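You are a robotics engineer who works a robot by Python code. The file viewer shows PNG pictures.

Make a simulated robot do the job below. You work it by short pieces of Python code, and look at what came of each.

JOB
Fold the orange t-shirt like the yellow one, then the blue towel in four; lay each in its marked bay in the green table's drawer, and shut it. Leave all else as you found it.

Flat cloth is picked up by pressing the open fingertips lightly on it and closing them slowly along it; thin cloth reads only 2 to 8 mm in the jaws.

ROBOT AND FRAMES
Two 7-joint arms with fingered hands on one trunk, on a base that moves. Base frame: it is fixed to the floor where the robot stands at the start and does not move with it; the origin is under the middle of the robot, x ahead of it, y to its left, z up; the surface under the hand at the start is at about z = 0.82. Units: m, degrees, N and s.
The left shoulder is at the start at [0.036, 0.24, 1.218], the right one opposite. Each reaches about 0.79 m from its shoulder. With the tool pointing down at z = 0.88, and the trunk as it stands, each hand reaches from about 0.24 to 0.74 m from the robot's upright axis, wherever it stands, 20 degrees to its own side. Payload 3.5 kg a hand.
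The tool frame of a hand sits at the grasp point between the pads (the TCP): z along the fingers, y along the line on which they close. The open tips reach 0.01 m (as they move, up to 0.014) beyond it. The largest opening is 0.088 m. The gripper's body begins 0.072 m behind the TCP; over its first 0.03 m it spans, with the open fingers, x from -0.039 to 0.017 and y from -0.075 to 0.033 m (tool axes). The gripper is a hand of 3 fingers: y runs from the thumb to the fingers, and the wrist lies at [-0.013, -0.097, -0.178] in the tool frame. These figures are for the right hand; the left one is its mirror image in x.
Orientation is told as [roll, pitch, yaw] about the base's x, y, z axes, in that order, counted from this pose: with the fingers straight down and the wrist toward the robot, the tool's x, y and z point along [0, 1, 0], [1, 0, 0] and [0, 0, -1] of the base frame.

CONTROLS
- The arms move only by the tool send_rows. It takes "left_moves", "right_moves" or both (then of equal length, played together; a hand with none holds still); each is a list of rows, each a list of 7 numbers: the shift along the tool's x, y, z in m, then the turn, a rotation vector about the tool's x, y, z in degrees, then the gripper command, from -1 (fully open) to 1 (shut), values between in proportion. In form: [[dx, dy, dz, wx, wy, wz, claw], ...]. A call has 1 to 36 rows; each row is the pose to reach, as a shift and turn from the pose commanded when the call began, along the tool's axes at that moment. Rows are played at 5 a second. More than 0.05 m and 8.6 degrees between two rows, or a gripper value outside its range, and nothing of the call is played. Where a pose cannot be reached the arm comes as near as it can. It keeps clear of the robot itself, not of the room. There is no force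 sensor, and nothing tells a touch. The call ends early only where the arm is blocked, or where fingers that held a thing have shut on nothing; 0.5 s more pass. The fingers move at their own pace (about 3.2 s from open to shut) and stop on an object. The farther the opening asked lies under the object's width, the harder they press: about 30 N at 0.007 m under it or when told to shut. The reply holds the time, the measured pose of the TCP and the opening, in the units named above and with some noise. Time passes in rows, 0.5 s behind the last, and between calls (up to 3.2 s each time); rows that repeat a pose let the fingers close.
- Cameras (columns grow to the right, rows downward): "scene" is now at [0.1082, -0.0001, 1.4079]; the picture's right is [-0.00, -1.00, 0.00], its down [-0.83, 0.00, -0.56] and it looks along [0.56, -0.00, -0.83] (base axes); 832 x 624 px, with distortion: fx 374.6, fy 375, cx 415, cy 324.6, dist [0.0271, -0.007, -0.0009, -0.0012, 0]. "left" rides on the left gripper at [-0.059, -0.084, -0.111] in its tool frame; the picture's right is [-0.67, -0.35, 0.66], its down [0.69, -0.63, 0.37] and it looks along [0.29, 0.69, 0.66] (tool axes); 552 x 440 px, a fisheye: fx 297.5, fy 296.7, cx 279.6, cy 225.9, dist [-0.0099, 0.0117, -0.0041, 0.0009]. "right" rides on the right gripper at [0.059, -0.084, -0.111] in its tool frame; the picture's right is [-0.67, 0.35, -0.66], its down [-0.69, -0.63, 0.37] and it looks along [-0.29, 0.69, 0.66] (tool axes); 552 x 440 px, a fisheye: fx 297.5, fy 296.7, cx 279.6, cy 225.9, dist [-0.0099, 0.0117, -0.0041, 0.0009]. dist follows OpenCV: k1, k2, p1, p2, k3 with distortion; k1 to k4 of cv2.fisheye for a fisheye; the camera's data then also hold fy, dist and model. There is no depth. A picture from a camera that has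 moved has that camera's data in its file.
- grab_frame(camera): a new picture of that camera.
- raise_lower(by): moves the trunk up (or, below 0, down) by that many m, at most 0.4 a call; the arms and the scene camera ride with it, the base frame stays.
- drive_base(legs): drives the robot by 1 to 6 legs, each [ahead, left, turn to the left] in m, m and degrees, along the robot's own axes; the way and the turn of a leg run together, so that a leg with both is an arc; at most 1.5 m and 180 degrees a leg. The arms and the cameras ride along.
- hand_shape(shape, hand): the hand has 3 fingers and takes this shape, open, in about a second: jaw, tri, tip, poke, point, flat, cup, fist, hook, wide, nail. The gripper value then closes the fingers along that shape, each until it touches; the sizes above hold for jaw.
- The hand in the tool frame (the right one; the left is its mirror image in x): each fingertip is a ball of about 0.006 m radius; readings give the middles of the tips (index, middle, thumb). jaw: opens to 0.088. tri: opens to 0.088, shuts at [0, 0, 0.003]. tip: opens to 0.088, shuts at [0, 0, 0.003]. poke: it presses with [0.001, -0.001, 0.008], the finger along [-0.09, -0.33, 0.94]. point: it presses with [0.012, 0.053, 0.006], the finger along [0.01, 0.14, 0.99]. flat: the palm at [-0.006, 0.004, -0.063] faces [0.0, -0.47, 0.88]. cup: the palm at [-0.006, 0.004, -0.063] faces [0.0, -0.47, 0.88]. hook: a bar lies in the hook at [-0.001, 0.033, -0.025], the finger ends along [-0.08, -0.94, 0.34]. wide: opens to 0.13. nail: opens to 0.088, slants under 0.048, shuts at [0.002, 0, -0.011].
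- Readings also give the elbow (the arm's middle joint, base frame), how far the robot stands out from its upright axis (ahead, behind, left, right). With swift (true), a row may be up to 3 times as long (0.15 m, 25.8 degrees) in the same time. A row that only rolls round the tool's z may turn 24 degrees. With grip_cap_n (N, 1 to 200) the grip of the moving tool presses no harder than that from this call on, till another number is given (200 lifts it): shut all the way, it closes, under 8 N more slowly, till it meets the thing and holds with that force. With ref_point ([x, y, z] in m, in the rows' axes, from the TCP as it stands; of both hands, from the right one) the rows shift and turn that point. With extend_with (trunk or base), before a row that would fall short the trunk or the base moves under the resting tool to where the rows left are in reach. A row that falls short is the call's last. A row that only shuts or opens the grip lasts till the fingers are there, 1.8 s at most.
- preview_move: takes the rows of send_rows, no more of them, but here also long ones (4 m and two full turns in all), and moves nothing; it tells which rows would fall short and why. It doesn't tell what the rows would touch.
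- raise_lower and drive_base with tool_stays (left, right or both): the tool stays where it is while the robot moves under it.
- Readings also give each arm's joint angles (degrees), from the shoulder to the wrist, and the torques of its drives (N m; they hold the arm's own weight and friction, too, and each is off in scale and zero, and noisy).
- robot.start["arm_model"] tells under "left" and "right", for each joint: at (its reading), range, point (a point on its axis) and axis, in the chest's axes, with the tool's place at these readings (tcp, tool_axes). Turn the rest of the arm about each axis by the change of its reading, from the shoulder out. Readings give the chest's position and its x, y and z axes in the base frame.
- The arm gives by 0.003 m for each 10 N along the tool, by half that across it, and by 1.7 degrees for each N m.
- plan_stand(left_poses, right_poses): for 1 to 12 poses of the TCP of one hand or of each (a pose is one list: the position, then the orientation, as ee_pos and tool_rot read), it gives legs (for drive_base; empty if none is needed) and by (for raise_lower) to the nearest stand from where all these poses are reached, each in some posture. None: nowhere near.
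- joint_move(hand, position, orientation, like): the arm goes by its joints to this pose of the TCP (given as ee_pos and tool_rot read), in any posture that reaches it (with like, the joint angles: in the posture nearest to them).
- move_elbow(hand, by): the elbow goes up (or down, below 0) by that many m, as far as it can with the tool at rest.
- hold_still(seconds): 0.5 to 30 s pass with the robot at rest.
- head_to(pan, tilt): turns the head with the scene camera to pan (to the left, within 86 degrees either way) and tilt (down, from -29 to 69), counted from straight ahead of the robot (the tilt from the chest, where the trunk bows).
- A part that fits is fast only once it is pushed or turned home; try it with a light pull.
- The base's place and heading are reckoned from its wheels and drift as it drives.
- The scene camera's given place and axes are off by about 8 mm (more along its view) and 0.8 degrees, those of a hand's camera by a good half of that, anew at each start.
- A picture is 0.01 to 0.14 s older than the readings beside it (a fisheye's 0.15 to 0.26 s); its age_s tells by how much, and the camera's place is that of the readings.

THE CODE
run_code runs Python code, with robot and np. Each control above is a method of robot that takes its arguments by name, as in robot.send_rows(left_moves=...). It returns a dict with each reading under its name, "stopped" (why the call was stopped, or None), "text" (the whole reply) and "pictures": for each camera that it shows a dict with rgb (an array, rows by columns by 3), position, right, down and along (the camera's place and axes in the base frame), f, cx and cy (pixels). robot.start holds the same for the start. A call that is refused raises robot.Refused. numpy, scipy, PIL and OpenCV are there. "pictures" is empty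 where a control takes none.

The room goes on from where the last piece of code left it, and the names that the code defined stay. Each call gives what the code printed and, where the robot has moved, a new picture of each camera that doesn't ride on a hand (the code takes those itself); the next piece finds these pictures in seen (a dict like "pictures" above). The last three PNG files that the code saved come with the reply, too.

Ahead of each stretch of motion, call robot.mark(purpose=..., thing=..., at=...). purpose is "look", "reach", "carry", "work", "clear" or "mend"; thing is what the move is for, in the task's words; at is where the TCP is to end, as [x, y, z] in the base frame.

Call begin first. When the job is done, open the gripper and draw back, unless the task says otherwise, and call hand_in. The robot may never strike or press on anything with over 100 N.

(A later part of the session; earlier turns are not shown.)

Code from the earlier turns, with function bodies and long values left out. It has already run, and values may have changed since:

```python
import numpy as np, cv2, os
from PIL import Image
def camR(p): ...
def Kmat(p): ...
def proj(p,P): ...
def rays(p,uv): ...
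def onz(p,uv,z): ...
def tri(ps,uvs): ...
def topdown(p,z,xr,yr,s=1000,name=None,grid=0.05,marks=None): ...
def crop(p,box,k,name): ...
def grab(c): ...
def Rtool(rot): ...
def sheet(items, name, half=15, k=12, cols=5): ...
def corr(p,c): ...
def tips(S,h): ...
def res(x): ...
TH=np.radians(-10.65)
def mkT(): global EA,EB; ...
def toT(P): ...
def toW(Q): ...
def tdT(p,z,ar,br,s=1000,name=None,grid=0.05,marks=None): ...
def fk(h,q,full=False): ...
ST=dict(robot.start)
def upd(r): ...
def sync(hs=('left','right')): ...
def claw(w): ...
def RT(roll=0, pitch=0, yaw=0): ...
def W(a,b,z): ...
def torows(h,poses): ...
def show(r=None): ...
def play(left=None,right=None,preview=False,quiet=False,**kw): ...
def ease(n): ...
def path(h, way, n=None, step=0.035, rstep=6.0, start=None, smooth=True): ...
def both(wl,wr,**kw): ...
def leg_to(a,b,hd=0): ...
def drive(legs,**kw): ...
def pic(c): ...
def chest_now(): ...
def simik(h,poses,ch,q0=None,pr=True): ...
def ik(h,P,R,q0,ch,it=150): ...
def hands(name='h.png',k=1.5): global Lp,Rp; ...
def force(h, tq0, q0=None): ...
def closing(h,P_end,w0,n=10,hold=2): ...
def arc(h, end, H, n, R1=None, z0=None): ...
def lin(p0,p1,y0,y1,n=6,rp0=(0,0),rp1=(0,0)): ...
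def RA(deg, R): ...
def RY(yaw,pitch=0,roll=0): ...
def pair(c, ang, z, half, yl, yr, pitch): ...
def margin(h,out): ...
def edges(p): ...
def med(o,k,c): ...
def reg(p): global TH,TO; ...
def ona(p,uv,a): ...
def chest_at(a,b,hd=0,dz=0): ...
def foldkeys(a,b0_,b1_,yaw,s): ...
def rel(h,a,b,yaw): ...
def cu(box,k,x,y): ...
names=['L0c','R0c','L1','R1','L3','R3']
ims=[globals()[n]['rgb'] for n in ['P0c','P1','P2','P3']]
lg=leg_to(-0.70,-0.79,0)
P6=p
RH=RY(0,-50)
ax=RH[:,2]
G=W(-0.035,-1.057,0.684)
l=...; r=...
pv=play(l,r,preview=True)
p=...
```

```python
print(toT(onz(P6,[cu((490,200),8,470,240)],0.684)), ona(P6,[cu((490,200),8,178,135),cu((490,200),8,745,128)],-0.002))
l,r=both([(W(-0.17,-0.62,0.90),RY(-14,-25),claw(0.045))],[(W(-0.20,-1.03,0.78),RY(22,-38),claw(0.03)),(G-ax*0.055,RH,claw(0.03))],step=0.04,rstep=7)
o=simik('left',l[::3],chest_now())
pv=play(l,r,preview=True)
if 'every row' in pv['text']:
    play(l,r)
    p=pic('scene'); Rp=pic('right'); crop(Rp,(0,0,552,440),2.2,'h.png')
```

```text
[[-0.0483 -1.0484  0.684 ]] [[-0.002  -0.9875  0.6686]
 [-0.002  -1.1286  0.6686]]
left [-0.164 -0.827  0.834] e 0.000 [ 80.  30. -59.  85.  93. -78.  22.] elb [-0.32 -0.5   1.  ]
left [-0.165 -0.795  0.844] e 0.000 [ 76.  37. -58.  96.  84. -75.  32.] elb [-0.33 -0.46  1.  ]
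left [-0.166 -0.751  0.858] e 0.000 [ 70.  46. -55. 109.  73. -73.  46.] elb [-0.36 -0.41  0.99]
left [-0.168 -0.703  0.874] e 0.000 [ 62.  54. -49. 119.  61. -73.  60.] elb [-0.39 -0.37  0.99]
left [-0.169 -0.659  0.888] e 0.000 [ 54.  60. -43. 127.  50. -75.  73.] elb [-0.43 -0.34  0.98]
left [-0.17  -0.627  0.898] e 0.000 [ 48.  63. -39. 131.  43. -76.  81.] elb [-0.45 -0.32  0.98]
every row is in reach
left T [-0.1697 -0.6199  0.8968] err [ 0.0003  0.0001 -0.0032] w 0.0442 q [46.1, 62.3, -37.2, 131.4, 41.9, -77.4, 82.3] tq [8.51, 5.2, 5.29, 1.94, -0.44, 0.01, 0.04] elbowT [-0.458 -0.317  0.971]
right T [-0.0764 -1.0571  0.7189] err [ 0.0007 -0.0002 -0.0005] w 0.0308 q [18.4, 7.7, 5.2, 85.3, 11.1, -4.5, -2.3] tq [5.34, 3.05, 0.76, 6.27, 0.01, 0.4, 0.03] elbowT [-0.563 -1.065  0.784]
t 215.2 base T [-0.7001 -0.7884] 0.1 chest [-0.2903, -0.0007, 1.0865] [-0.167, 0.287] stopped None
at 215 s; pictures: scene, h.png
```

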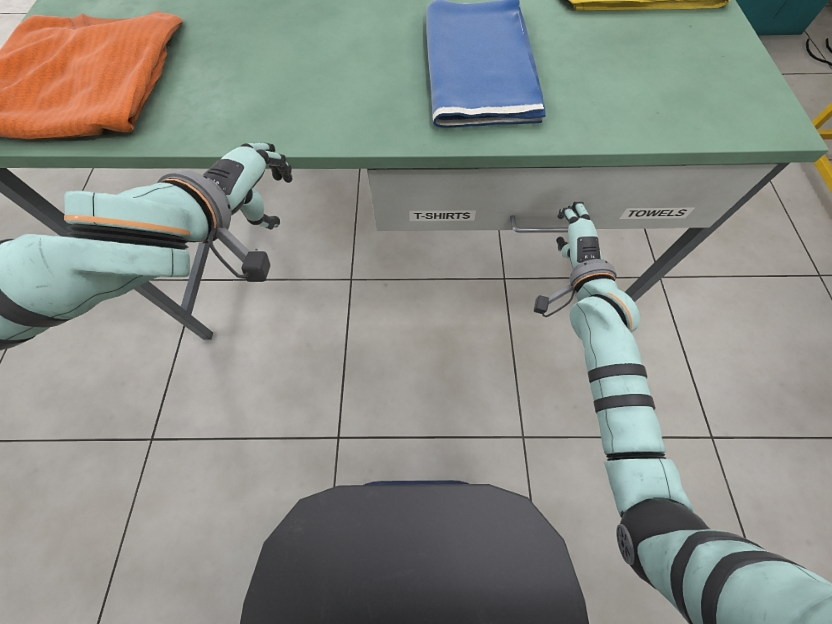

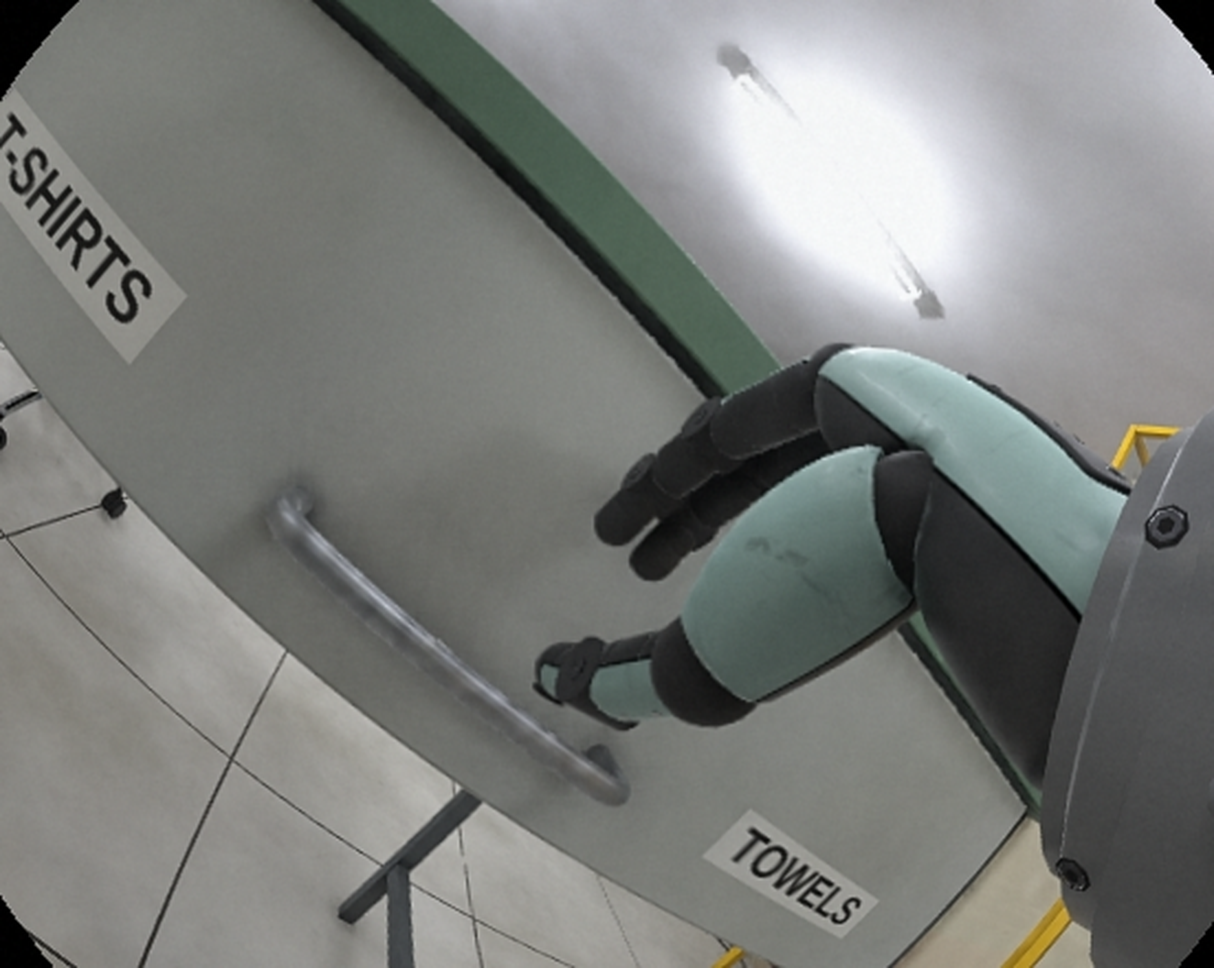

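```python
B=(490,200); Z=(0,0)
for nm,s,r_ in [('Lcorner',(200,232),(284,519)),('Rcorner',(752,228),(612,789)),('Lfoot',(178,135),(298,500)),('Rfoot',(745,128),(596,760))]:
    X,e=tri([P6,Rp],[cu(B,8,*s),cu(Z,2.2,*r_)]); print(nm,toT(X)[0].round(4),np.round(e,4))
# bar as a line along b: intersect view planes in the a-z plane
def az(p,uv):
    v=rays(p,[uv])[0]; o=toT(p['position'])[0]; return np.array([o[0],o[2]]),np.array([v[:2]@EA,v[2]])
def cross(p1,u1,p2,u2):
    o1,v1=az(p1,u1); o2,v2=az(p2,u2); t=np.linalg.solve(np.c_[v1,-v2],o2-o1); return o1+t[0]*v1
for r_ in[(350,592),(440,660),(540,742)]:
    print(cross(P6,cu(B,8,470,240),Rp,cu(Z,2.2,*r_)).round(4))
crop(p,(400,195,720,245),4,'c1.png')
for nm,s,r_ in [('lab',(476,211),(186,297)),('lab',(475,221),(133,361)),('tow',(628,208.5),(750,811)),('tow',(620,219),(704,858))]:
    X,e=tri([p,Rp],[s,cu(Z,2.2,*r_)]); print(nm,toT(X)[0].round(4),np.round(e,4))
```

```text
Lcorner [-0.035  -0.9896  0.6726] [0.0014 0.0014]
Rcorner [-0.0385 -1.1211  0.6749] [0.0003 0.0003]
Lfoot [-0.0047 -0.9875  0.6725] [0.0013 0.0013]
Rfoot [-0.0055 -1.1279  0.6719] [0.0013 0.0013]
[-0.0385  0.6719]
[-0.0407  0.6747]
[-0.04    0.6738]
lab [-0.0066 -0.9127  0.6917] [0.0016 0.0016]
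lab [-0.0084 -0.9142  0.6649] [0.0014 0.0014]
tow [-0.0071 -1.2039  0.6929] [0.0002 0.0002]
tow [-0.0085 -1.2026  0.6645] [0.0003 0.0003]
at 215 s; pictures: c1.png
```

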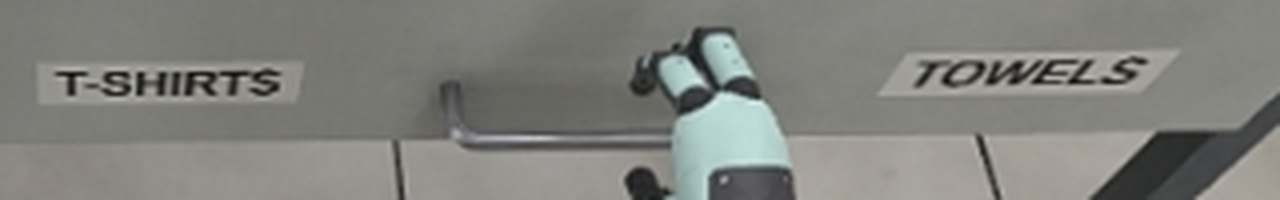

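```python
G=W(-0.0395,-1.057,0.674)+ax*0.004
r=path('right',[(G-ax*0.025,RH,claw(0.03)),(G,RH,claw(0.03))],n=5)
robot.mark(purpose='reach',thing='drawer handle',at=list(map(float,G)))
r+= [(G,RH,claw(0.03)),(G,RH,1.0),(G,RH,1.0)]
play(None,r)
Rp=pic('right'); crop(Rp,(150,150,400,400),3,'h.png')
tq0=ST['right_joint torques']
if ST['right_grip_width']>0.003:
    E=G-np.r_[EA,0]*0.28
    robot.mark(purpose='work',thing='drawer (pull open)',at=list(map(float,E)))
    r=path('right',[(E,RH)],n=14)
    play(None,r)
    p=pic('scene')
```

```text
left T [-0.1687 -0.6204  0.8967] err [ 0.0012 -0.0006 -0.0033] w 0.0442 q [46.0, 62.5, -37.1, 131.8, 42.0, -77.6, 82.5] tq [7.63, 5.86, 5.3, 2.17, -0.49, 0.04, 0.04] elbowT [-0.459 -0.316  0.972]
right T [-0.0343 -1.0574  0.6659] err [ 0.0021 -0.0008 -0.0055] w 0.0014 q [28.4, 9.7, 3.8, 61.9, 8.0, 11.2, -5.1] tq [9.8, 4.2, 1.95, 11.1, 0.09, 2.12, 0.13] elbowT [-0.51  -1.067  0.8  ]
t 218.7 base T [-0.7001 -0.7884] 0.1 chest [-0.2877, -0.0018, 1.0862] [-0.167, 0.287] stopped None
at 219 s; pictures: scene, h.png
```

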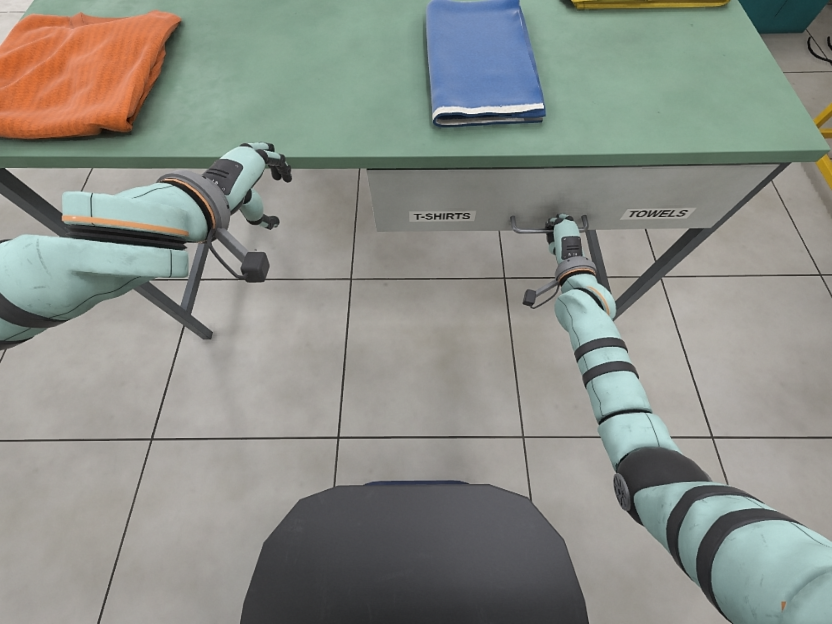

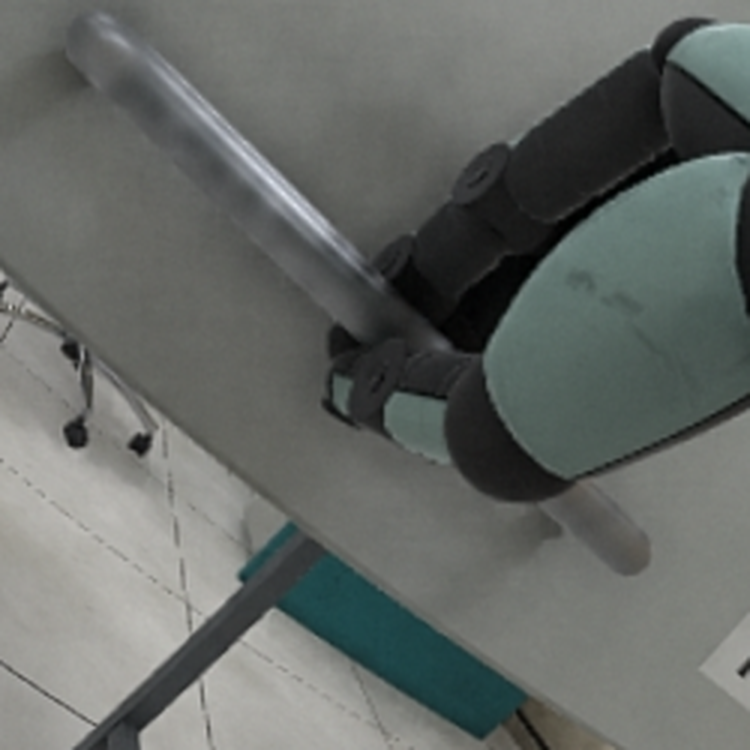

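```python
G2=G+np.array([0,0,-0.005])
E=G2-np.r_[EA,0]*0.28
robot.mark(purpose='work',thing='drawer (pull open)',at=list(map(float,E)))
r=path('right',[(G2-np.r_[EA,0]*0.02,RH),(E,RH)],n=15)
play(None,r)
p=pic('scene'); Rp=pic('right'); crop(Rp,(0,0,552,440),1.6,'h.png')
print(toT(p['position']))
```

```text
left T [-0.1699 -0.6197  0.8966] err [ 0.0001  0.0003 -0.0034] w 0.0442 q [46.0, 62.4, -37.2, 131.4, 41.9, -77.3, 82.3] tq [8.41, 5.09, 5.25, 1.81, -0.46, 0.06, 0.01] elbowT [-0.458 -0.317  0.972]
right T [-0.3137 -1.0564  0.6642] err [ 0.0028  0.0001 -0.0022] w 0.0 q [-21.6, 8.3, -4.5, 106.6, 4.9, 16.8, -6.3] tq [-0.95, 2.75, 2.37, 7.71, 0.09, 1.24, 0.0] elbowT [-0.779 -1.068  0.818]
t 222.1 base T [-0.7001 -0.7884] 0.1 chest [-0.2906, -0.0007, 1.0865] [-0.167, 0.287] stopped None
[[-0.5179 -0.7929  1.2605]]
at 222 s; pictures: scene, h.png
```

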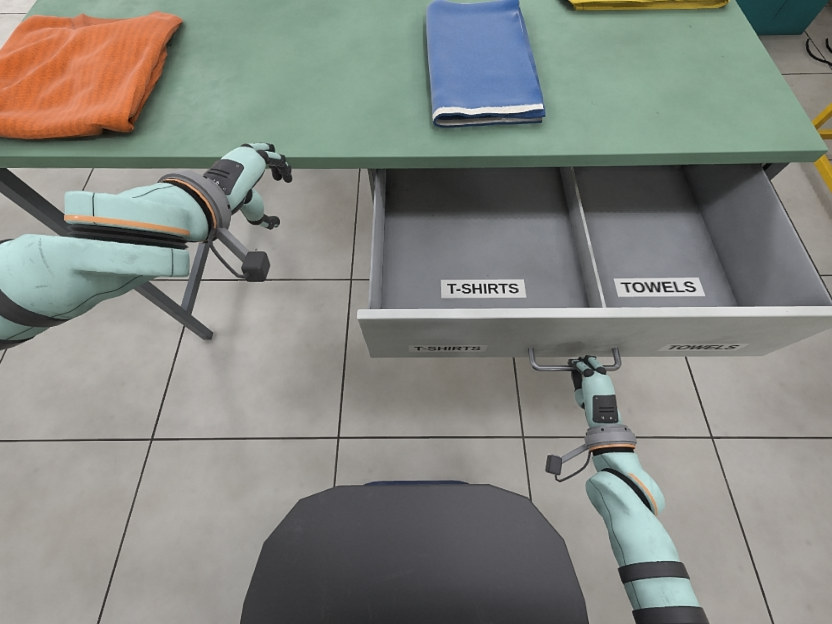

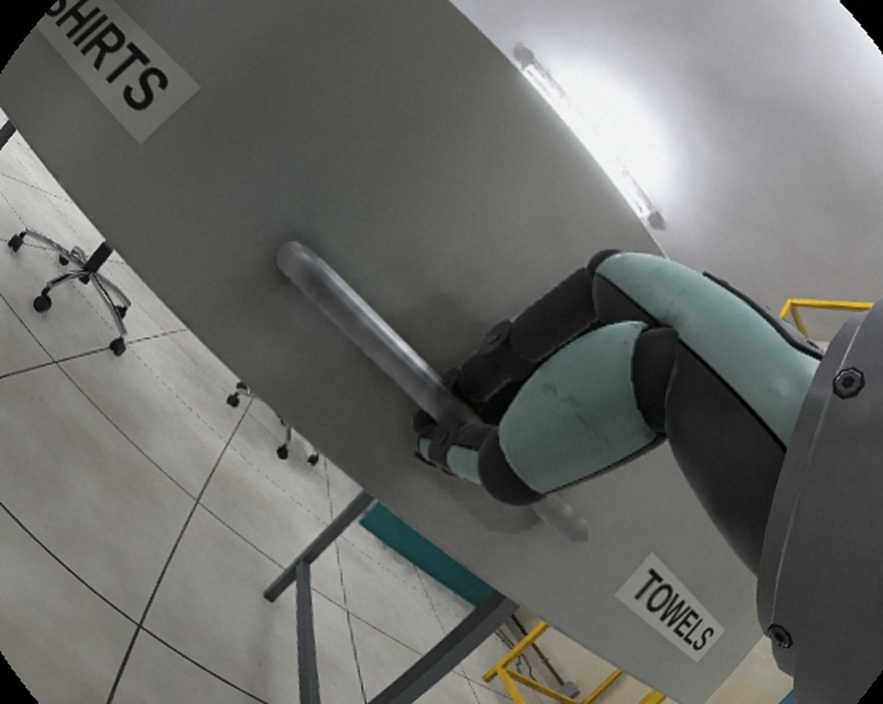

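```python
P7=p
crop(p,(340,150,832,380),3.2,'c1.png')
Lp=pic('left'); crop(Lp,(0,0,552,440),2,'h.png')
```

```text
at 222 s; pictures: c1.png, h.png
```

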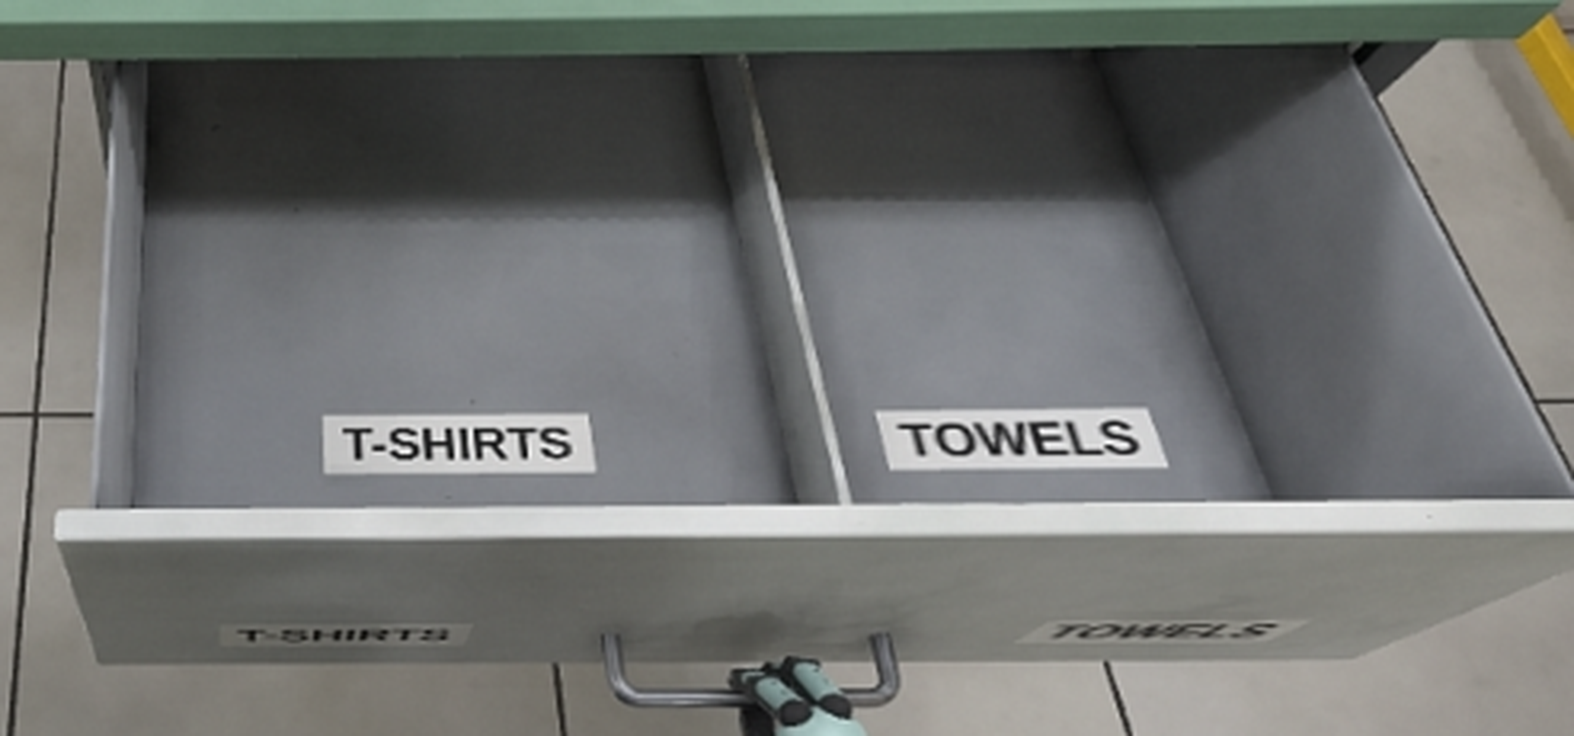

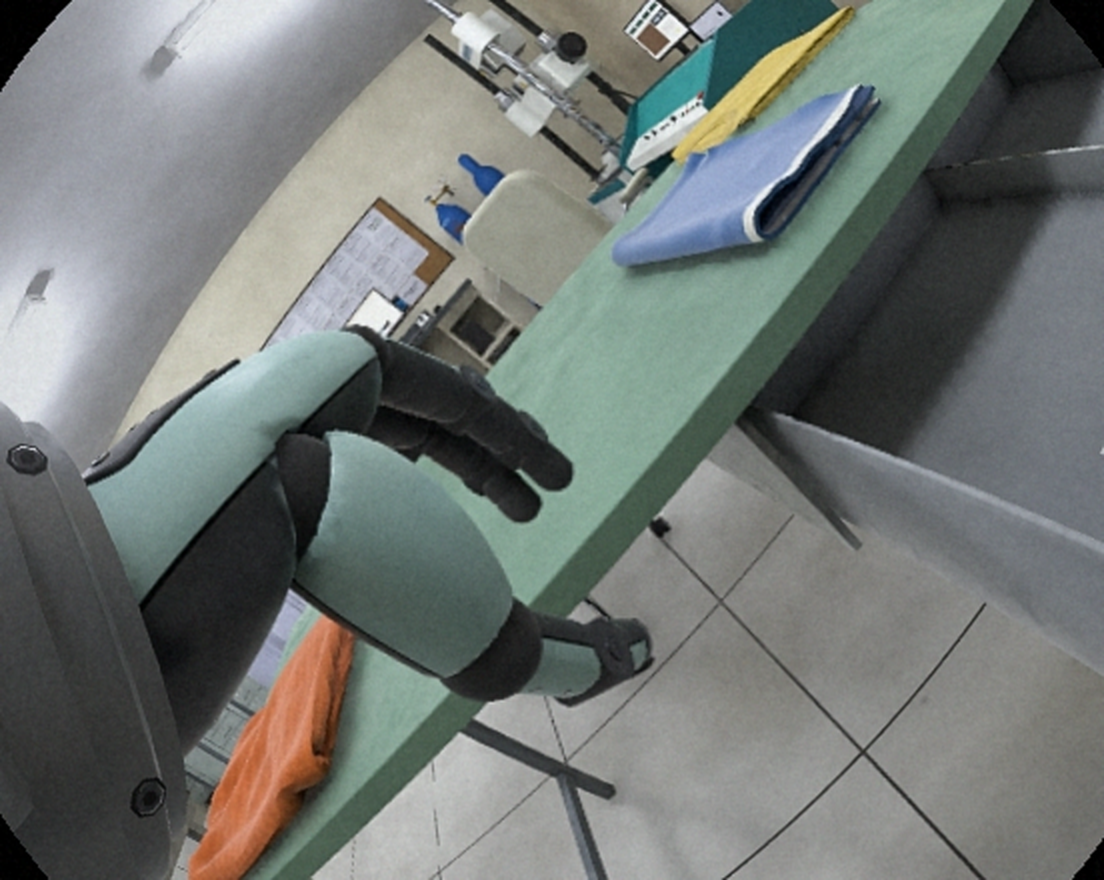

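```python
B=(340,150)
def bz(p,uv):
    v=rays(p,[uv])[0]; o=toT(p['position'])[0]; return np.array([o[1],o[2]]),np.array([v[:2]@EB,v[2]])
def crossb(p1,u1,p2,u2):
    o1,v1=bz(p1,u1); o2,v2=bz(p2,u2); t=np.linalg.solve(np.c_[v1,-v2],o2-o1); return o1+t[0]*v1
L7=Lp
S=lambda x,y:cu(B,3.2,x,y); Hh=lambda x,y:cu(Z,2,x,y)
print('left wall top',crossb(P7,S(103,300),L7,Hh(950,482)).round(4))
print('divider top',crossb(P7,S(800,310),L7,Hh(1040,154)).round(4))
print('divider foot',crossb(P7,S(755,310),L7,Hh(1040,197)).round(4))
print('right foot',crossb(P7,S(1165,220),L7,Hh(1060,76)).round(4))
for zf in(0.635,0.645):
    print('zf',zf)
    print(' floor L,div,R',toT(onz(P7,[S(137,400),S(775,400),S(1235,400)],zf)).round(3))
    print(' back',toT(onz(L7,[Hh(940,205),Hh(800,410),Hh(1010,82)],zf)).round(3))
    print(' label',toT(onz(P7,[S(322,415),S(596,472)],zf)).round(3))
print('front',ona(P7,[S(57,540),S(100,662),S(1355,657),S(800,534)],-0.006-0.278).round(3))
print('front inner',toT(onz(P7,[S(57,511),S(800,505)],0.79)).round(3))
crop(np.clip(L7['rgb'].astype(float)*2.2,0,255).astype(np.uint8),(350,0,552,300),4,'c1.png')
```

```text
left wall top [-0.7241  0.7795]
divider top [-1.1187  0.6832]
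divider foot [-1.1181  0.6342]
right foot [-1.3927  0.6371]
zf 0.635
 floor L,div,R [[-0.115 -0.728  0.635]
 [-0.119 -1.118  0.635]
 [-0.122 -1.392  0.635]]
 back [[ 0.199 -1.118  0.635]
 [ 0.189 -0.801  0.635]
 [ 0.214 -1.418  0.635]]
 label [[-0.127 -0.841  0.635]
 [-0.168 -1.003  0.635]]
zf 0.645
 floor L,div,R [[-0.122 -0.729  0.645]
 [-0.125 -1.112  0.645]
 [-0.129 -1.382  0.645]]
 back [[ 0.184 -1.104  0.645]
 [ 0.174 -0.796  0.645]
 [ 0.198 -1.394  0.645]]
 label [[-0.133 -0.84   0.645]
 [-0.174 -0.999  0.645]]
front [[-0.284 -0.71   0.784]
 [-0.284 -0.712  0.629]
 [-0.284 -1.406  0.627]
 [-0.284 -1.037  0.785]]
front inner [[-0.273 -0.71   0.79 ]
 [-0.272 -1.038  0.79 ]]
at 222 s; pictures: c1.png
```

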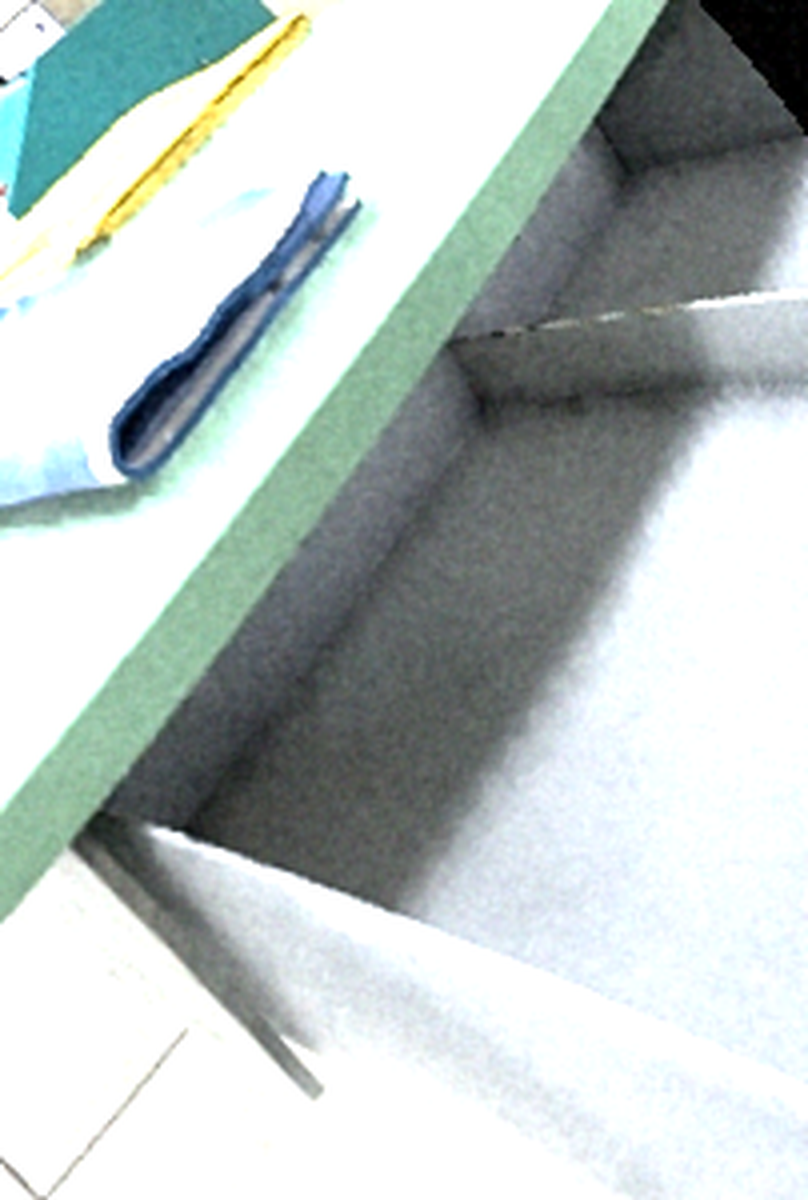

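```python
EA3=np.r_[EA,0]; EB3=np.r_[EB,0]
robot.mark(purpose='work',thing='drawer (pull open)',at=list(map(float,G2-EA3*0.44)))
for d,n in[(0.37,7),(0.395,3),(0.42,3),(0.44,3)]:
    E=G2-EA3*d
    r=play(None,path('right',[(E,RH)],n=n),quiet=True)
    e=(np.array(ST['right_ee_pos'])-E)
    print(d,'err a %.4f z %.4f'%(e@EA3,e[2]),ST['right_grip_width'],ST['right_joint torques'],r['stopped'])
    if e@EA3>0.0065 or r['stopped'] or ST['right_grip_width']>0.004: break
show()
p=pic('scene'); Rp=pic('right'); crop(Rp,(0,0,552,440),1.6,'h.png')
```

```text
0.37 err a 0.0021 z -0.0022 0.0 [-3.77, 3.48, 4.15, 7.21, 0.35, 1.49, -0.06] None
0.395 err a 0.0022 z -0.0019 0.0 [-4.33, 3.37, 3.41, 6.94, 0.3, 1.27, -0.09] None
0.42 err a 0.0025 z -0.0019 0.0 [-5.1, 3.37, 3.68, 6.8, 0.41, 1.57, -0.1] None
0.44 err a 0.0114 z -0.0032 0.0 [-12.31, 4.93, 2.0, 0.7, 0.22, 0.74, -0.05] None
left T [-0.1681 -0.6192  0.8955] err [ 0.002   0.0004 -0.0045] w 0.0442 q [45.9, 62.5, -37.2, 131.6, 41.9, -77.5, 82.4] tq [7.59, 5.97, 5.45, 2.29, -0.47, -0.05, 0.06] elbowT [-0.459 -0.316  0.972]
right T [-0.4651 -1.0566  0.6632] err [ 0.0112 -0.0018 -0.0032] w 0.0 q [-44.5, 12.1, -9.7, 109.4, -2.6, 40.8, -11.2] tq [-12.31, 4.93, 2.0, 0.7, 0.22, 0.74, -0.05] elbowT [-0.877 -1.068  0.902]
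t 227.0 base T [-0.6997 -0.7884] 0.1 chest [-0.2871, -0.0011, 1.0864] [-0.167, 0.287] stopped None
at 227 s; pictures: scene, h.png
```

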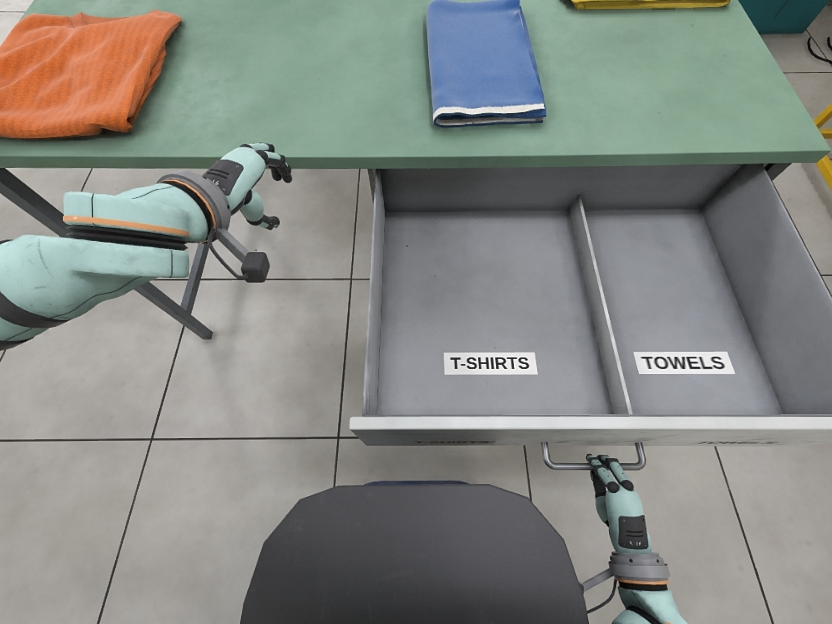

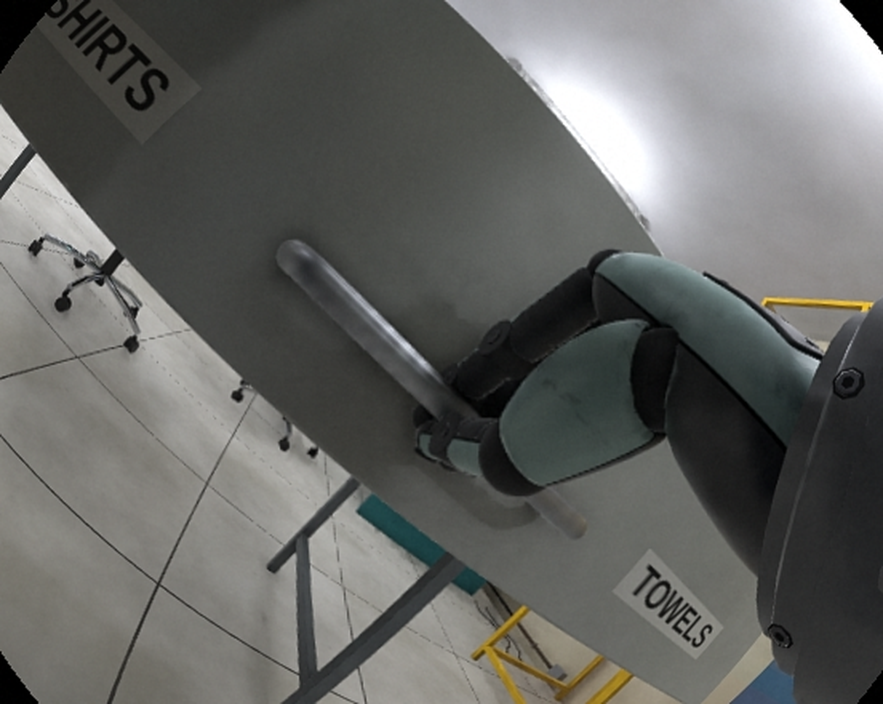

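```python
P8=p
print('front',ona(P8,[(350,430),(600,430)],-0.436).round(3),toT(onz(P8,[(351,418),(600,417)],0.785)).round(3))
print('back',toT(onz(P8,[(386,212),(572,211),(702,209)],0.636)).round(3))
qL=ST['left_joint angles']; qR=[20,25,-10,90,20,-20,10]
for dz,ba,la in[(-0.13,-0.62,-0.72),(-0.05,-0.58,-0.70)]:
    print('=====',dz,ba,la)
    for h,s,q in(('left',1,qL),('right',-1,qR)):
        ch=chest_at(ba,-0.20,0,dz)
        o=simik(h,[(W(-0.02,-0.2+s*0.105,0.89),RY(0,-15)),(W(0.045,-0.2+s*0.105,0.833),RY(0,-18)),(W(0.04,-0.2+s*0.105,1.0),RY(0,-25)),(W(0.02,-0.2+s*0.105,1.19),RY(0,-30))],ch,q0=q)
        ch=chest_at(la,-0.925,0,dz)
        o=simik(h,[(W(0.02+la-ba,-0.925+s*0.105,1.19),RY(0,-30)),(W(-0.03,-0.925+s*0.105,0.99),RY(0,-20)),(W(-0.18,-0.925+s*0.105,0.85),RY(0,-20)),(W(-0.30,-0.925+s*0.105,0.76),RY(0,0)),(W(-0.35,-0.925+s*0.105,0.70),RY(0,12))],ch,q0=o[-1][0])
```

```text
front [[-0.436 -0.711  0.786]
 [-0.436 -1.021  0.779]] [[-0.421 -0.711  0.785]
 [-0.421 -1.021  0.785]]
back [[ 0.041 -0.73   0.636]
 [ 0.039 -1.125  0.636]
 [ 0.04  -1.396  0.636]]
===== -0.13 -0.62 -0.72
left [-0.02  -0.095  0.89 ] e 0.000 [ 62.  38. -46. 102.  51. -98.  91.] elb [-0.3   0.16  0.97]
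left [ 0.045 -0.095  0.833] e 0.000 [ 63.  33. -51.  83.  37. -75.  83.] elb [-0.3   0.13  0.96]
left [ 0.04  -0.095  1.   ] e 0.000 [ 73.  38. -42.  94.  49. -93.  84.] elb [-0.27  0.14  1.02]
left [ 0.02  -0.095  1.19 ] e 0.000 [  92.   39.  -34.   90.   66. -109.   83.] elb [-0.26  0.12  1.12]
left [-0.08 -0.82  1.19] e 0.000 [  92.   39.  -34.   90.   66. -109.   83.] elb [-0.36 -0.61  1.12]
left [-0.03 -0.82  0.99] e 0.000 [ 77.  35. -42.  82.  52. -88.  77.] elb [-0.37 -0.61  1.03]
left [-0.18 -0.82  0.85] e 0.000 [  51.   40.  -49.  116.   38. -101.   99.] elb [-0.44 -0.55  0.92]
left [-0.3  -0.82  0.76] e 0.000 [  38.   38.  -51.  125.   52. -115.  107.] elb [-0.49 -0.54  0.88]
left [-0.35 -0.82  0.7 ] e 0.000 [  34.   37.  -54.  122.   56. -113.  107.] elb [-0.51 -0.54  0.86]
right [-0.02  -0.305  0.89 ] e 0.000 [  44.   -8.    1.  101.   15. -101.   40.] elb [-0.38 -0.37  0.85]
right [ 0.045 -0.305  0.833] e 0.000 [ 47.  -1.  -3.  82.  10. -77.  40.] elb [-0.35 -0.4   0.86]
right [ 0.04  -0.305  1.   ] e 0.000 [ 60.  -3.   4.  93.  16. -97.  40.] elb [-0.31 -0.37  0.91]
right [ 0.02  -0.305  1.19 ] e 0.000 [  85.   -3.   15.   90.   21. -117.   42.] elb [-0.27 -0.34  1.03]
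right [-0.08 -1.03  1.19] e 0.000 [  85.   -3.   15.   90.   21. -117.   42.] elb [-0.37 -1.07  1.03]
right [-0.03 -1.03  0.99] e 0.000 [ 66.  -1.   7.  81.  17. -95.  40.] elb [-0.4  -1.1   0.94]
right [-0.18 -1.03  0.85] e 0.000 [ 27.  -8. -10. 115.   9. -93.  39.] elb [-0.55 -1.11  0.81]
right [-0.3  -1.03  0.76] e 0.000 [   8.  -15.  -14.  123.   12. -108.   39.] elb [-0.64 -1.08  0.79]
right [-0.35 -1.03  0.7 ] e 0.000 [   1.  -17.  -14.  120.   14. -111.   40.] elb [-0.68 -1.07  0.79]
===== -0.05 -0.58 -0.7
left [-0.02  -0.095  0.89 ] e 0.000 [ 49.  36. -50. 104.  37. -91.  92.] elb [-0.31  0.16  1.  ]
left [ 0.045 -0.095  0.833] e 0.000 [ 53.  30. -56.  81.  25. -69.  88.] elb [-0.29  0.13  1.  ]
left [ 0.04  -0.095  1.   ] e 0.000 [ 60.  37. -46. 100.  38. -90.  88.] elb [-0.27  0.15  1.05]
left [ 0.02  -0.095  1.19 ] e 0.000 [  76.   38.  -34.  105.   60. -112.   89.] elb [-0.24  0.14  1.14]
left [-0.1  -0.82  1.19] e 0.000 [  76.   38.  -34.  105.   60. -112.   89.] elb [-0.36 -0.59  1.14]
left [-0.03 -0.82  0.99] e 0.000 [ 66.  32. -45.  83.  42. -81.  79.] elb [-0.37 -0.6   1.07]
left [-0.18 -0.82  0.85] e 0.000 [ 40.  35. -53. 109.  22. -89.  97.] elb [-0.47 -0.55  0.97]
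left [-0.3  -0.82  0.76] e 0.000 [ 28.  34. -56. 115.  33. -98.  99.] elb [-0.52 -0.55  0.93]
left [-0.35 -0.82  0.7 ] e 0.000 [ 25.  33. -59. 109.  39. -95.  97.] elb [-0.54 -0.55  0.92]
right [-0.02  -0.305  0.89 ] e 0.000 [ 28. -11.  -4. 102.   7. -86.  34.] elb [-0.41 -0.37  0.9 ]
right [ 0.045 -0.305  0.833] e 0.000 [ 35.  -4.  -5.  80.   2. -64.  37.] elb [-0.37 -0.4   0.91]
right [ 0.04  -0.305  1.   ] e 0.000 [ 43.  -8.   1.  99.   8. -87.  35.] elb [-0.34 -0.37  0.94]
right [ 0.02  -0.305  1.19 ] e 0.000 [  68.  -12.   13.  104.   14. -113.   36.] elb [-0.28 -0.32  1.04]
right [-0.1  -1.03  1.19] e 0.000 [  68.  -12.   13.  104.   14. -113.   36.] elb [-0.4  -1.05  1.04]
right [-0.03 -1.03  0.99] e 0.000 [ 53.  -5.   5.  82.  10. -83.  35.] elb [-0.42 -1.1   0.98]
right [-0.18 -1.03  0.85] e 0.000 [ 15.  -9. -12. 108.   0. -73.  34.] elb [-0.59 -1.11  0.88]
right [-0.3  -1.03  0.76] e 0.000 [ -2. -13. -15. 113.   4. -86.  33.] elb [-0.67 -1.09  0.87]
right [-0.35 -1.03  0.7 ] e 0.000 [ -6. -14. -14. 108.   7. -89.  33.] elb [-0.69 -1.09  0.87]
at 227 s; pictures: none, as the robot has not moved
```

```python
E=G-EA3*0.429+np.array([0,0,-0.001])
robot.mark(purpose='clear',thing='drawer handle',at=list(map(float,E-ax*0.05)))
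r=[(E,RH,1.0),(E,RH,claw(0.028)),(E,RH,claw(0.028))]
r+=path('right',[(E-ax*0.05,RH,claw(0.03))],n=4,start=r[-1])
play(None,r)
p=pic('scene'); print(toT(onz(p,[(600,417)],0.785)).round(3))
if ST['right_grip_width']>0.02 and toT(ST['right_ee_pos'])[0,0]<-0.495:
    robot.mark(purpose='reach',thing='orange t-shirt',at=list(map(float,W(0.03,-0.30,0.835))))
    drive([[-0.02,0.40,0],[0.10,0.19,0]])
    p=pic('scene'); reg(p); show()
    tdT(p,0.83,(-0.1,0.45),(-0.5,0.1),1600,'td.png'); hands('h.png')
```

```text
left T [-0.1702 -0.6198  0.8968] err [-0.0002  0.0003 -0.0032] w 0.0442 q [46.1, 62.3, -37.3, 131.1, 41.9, -77.1, 82.1] tq [8.13, 5.64, 5.3, 2.02, -0.44, 0.01, 0.03] elbowT [-0.458 -0.317  0.971]
right T [-0.5036 -1.0586  0.7008] err [-0.0002 -0.0016 -0.0018] w 0.029 q [-53.7, 14.1, -10.0, 117.0, -3.1, 42.5, -11.1] tq [-5.09, 2.22, 0.95, 4.52, 0.02, 0.36, 0.03] elbowT [-0.906 -1.067  0.945]
t 230.3 base T [-0.7002 -0.7884] 0.1 chest [-0.2923, -0.0003, 1.0866] [-0.167, 0.287] stopped None
[[-0.425 -1.022  0.785]]
left T [-0.0922 -0.033   0.897 ] err [0. 0. 0.] w 0.0442 q [46.0, 62.3, -37.2, 131.1, 41.9, -76.9, 82.2] tq [7.93, 5.61, 5.2, 1.97, -0.48, -0.01, 0.03] elbowT [-0.379  0.271  0.971]
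right T [-0.4263 -0.4708  0.7012] err [0. 0. 0.] w 0.0292 q [-53.8, 14.2, -10.1, 117.1, -2.9, 42.4, -11.0] tq [-5.55, 3.12, 0.93, 4.68, -0.01, 0.41, 0.05] elbowT [-0.828 -0.479  0.946]
t 234.7 base T [-0.6275 -0.2019] 0.1 chest [-0.1032, 0.5617, 1.0866] [-0.168, 0.287] stopped None
reg [ 0.0007 -0.0034] -0.1 n 27 17
left T [-0.0935 -0.03    0.897 ] err [0. 0. 0.] w 0.0442 q [46.0, 62.3, -37.2, 131.1, 41.9, -76.9, 82.2] tq [7.93, 5.61, 5.2, 1.97, -0.48, -0.01, 0.03] elbowT [-0.38   0.274  0.971]
right T [-0.4269 -0.4685  0.7012] err [0. 0. 0.] w 0.0292 q [-53.8, 14.2, -10.1, 117.1, -2.9, 42.4, -11.0] tq [-5.55, 3.12, 0.93, 4.68, -0.01, 0.41, 0.05] elbowT [-0.829 -0.477  0.946]
t 234.7 base T [-0.6285 -0.1998] 0.2 chest [-0.1032, 0.5617, 1.0866] [-0.168, 0.287] stopped None
at 235 s; pictures: scene, td.png, h.png
```

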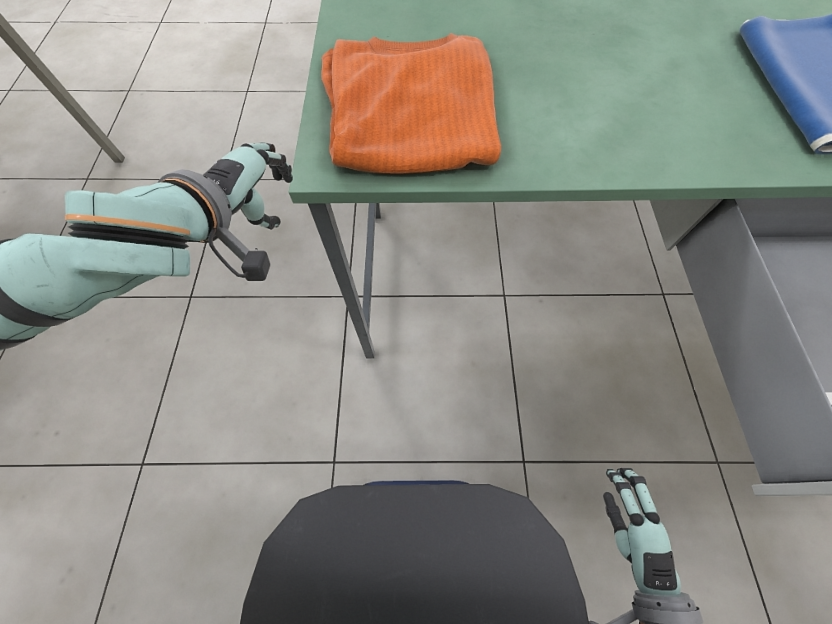

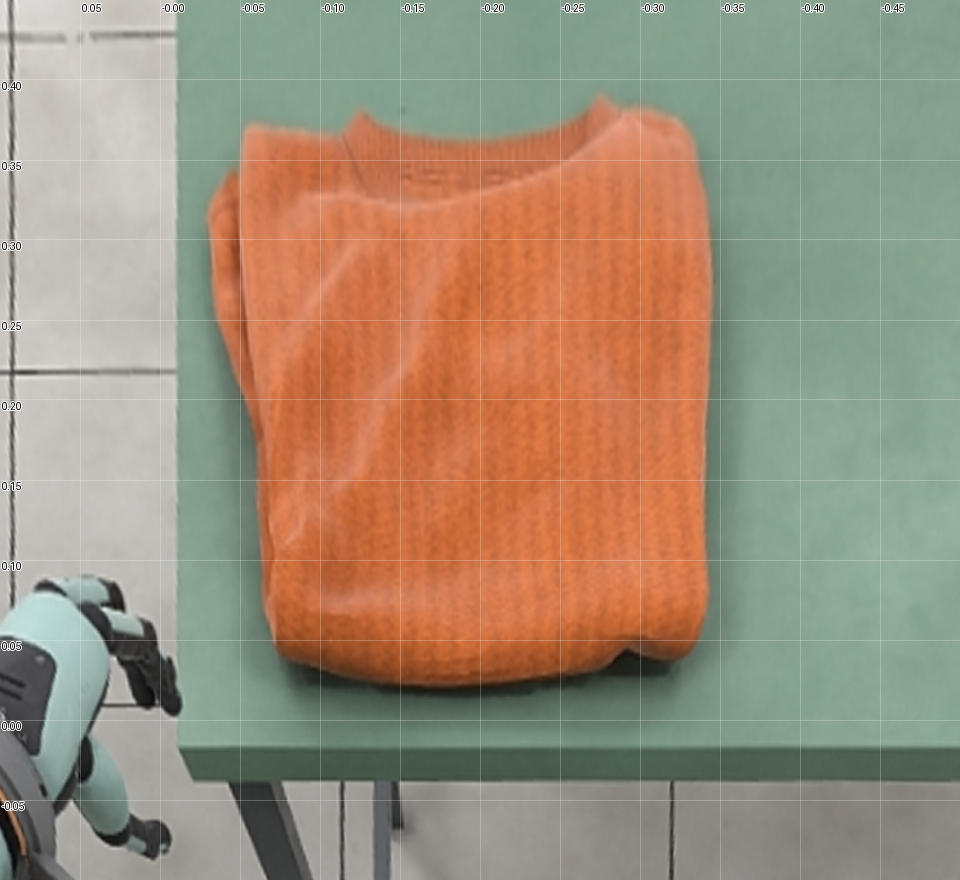

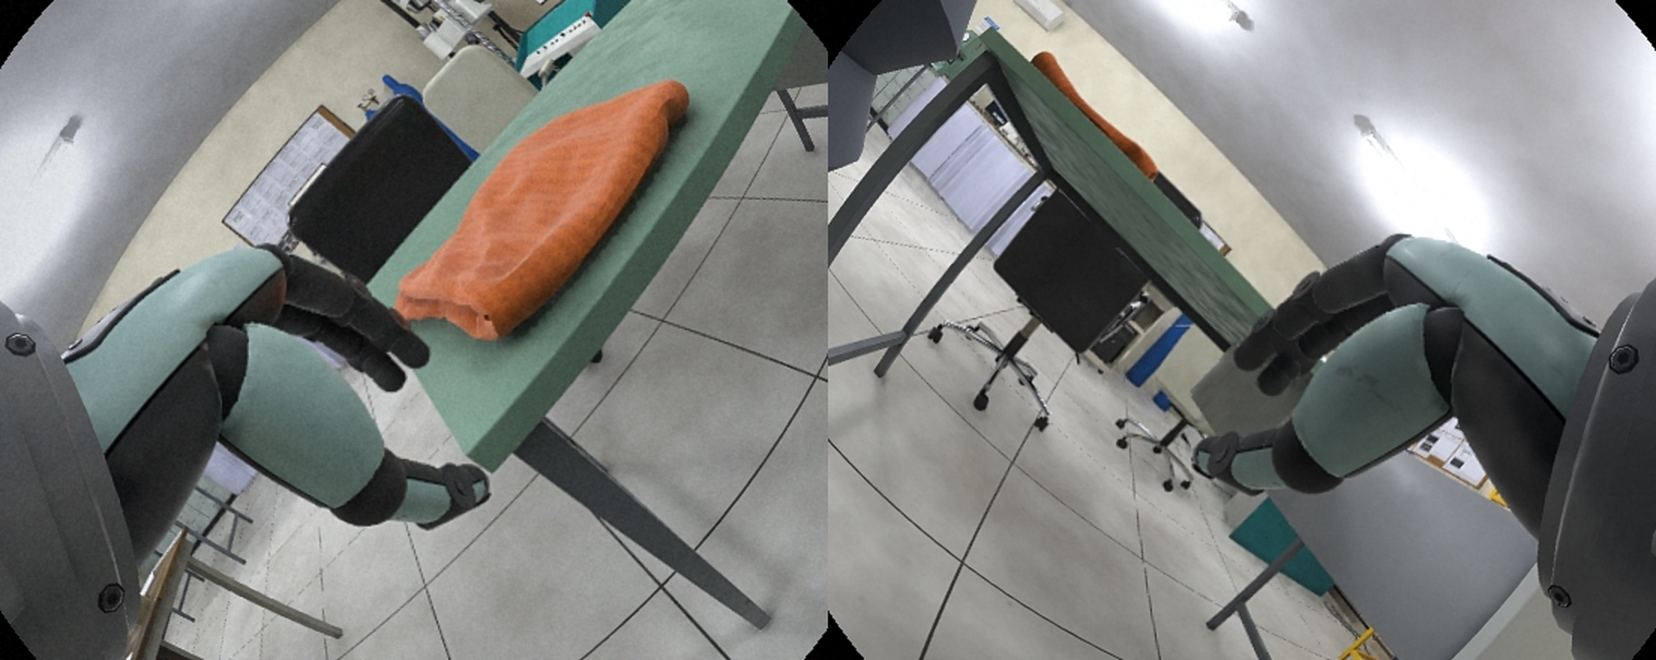

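```python
P9=p
RG=RY(0,-15)
wl=[(W(0.0,-0.10,0.885),RG,claw(0.052))]
wr=[(W(-0.25,-0.43,0.76),RY(0,-42),claw(0.04)),(W(-0.10,-0.36,0.865),RY(0,-25),claw(0.05)),(W(0.0,-0.313,0.885),RG,claw(0.052))]
l,r=both(wl,wr,step=0.032)
o=simik('right',r[::2],chest_now())
pv=play(l,r,preview=True)
if 'every row' in pv['text']:
    play(l,r)
    p=pic('scene'); hands('h.png')
```

```text
right [-0.409 -0.466  0.705] e 0.000 [-52.  14. -10. 119.  -1.  36. -10.] elb [-0.82 -0.48  0.94]
right [-0.36  -0.458  0.718] e 0.000 [-46.  11.  -9. 125.   3.  21.  -7.] elb [-0.81 -0.47  0.91]
right [-0.299 -0.444  0.739] e 0.000 [-37.   6.  -8. 131.   8.  -0.  -4.] elb [-0.77 -0.45  0.87]
right [-0.234 -0.425  0.768] e 0.000 [-24.  -1.  -6. 135.  11. -26.   1.] elb [-0.71 -0.43  0.82]
right [-0.174 -0.398  0.816] e 0.000 [ -5. -11.  -3. 138.  13. -60.   7.] elb [-0.61 -0.38  0.79]
right [-0.117 -0.368  0.858] e 0.000 [ 17. -19.   2. 133.  11. -83.  12.] elb [-0.51 -0.33  0.8 ]
right [-0.062 -0.342  0.876] e 0.000 [ 35. -21.   9. 120.   8. -92.  17.] elb [-0.43 -0.32  0.82]
right [-0.017 -0.321  0.884] e 0.000 [ 47. -20.  13. 107.   6. -95.  22.] elb [-0.39 -0.31  0.85]
every row is in reach
left T [ 0.0002 -0.1004  0.8845] err [ 0.0001 -0.0004 -0.0005] w 0.0495 q [65.2, 37.7, -43.9, 102.7, 49.8, -99.1, 90.9] tq [11.52, 3.8, 5.57, 2.82, -0.51, -0.03, 0.04] elbowT [-0.284  0.152  0.957]
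right T [-0.     -0.3127  0.8853] err [0.0001 0.0003 0.0003] w 0.0522 q [50.1, 12.6, -13.8, 103.3, 32.5, -106.1, 61.6] tq [8.81, 2.66, 2.07, 4.96, -0.3, 0.19, 0.0] elbowT [-0.33  -0.457  0.861]
t 238.3 base T [-0.6286 -0.1999] 0.2 chest [-0.0998, 0.5612, 1.0864] [-0.168, 0.287] stopped None
at 238 s; pictures: scene, h.png
```

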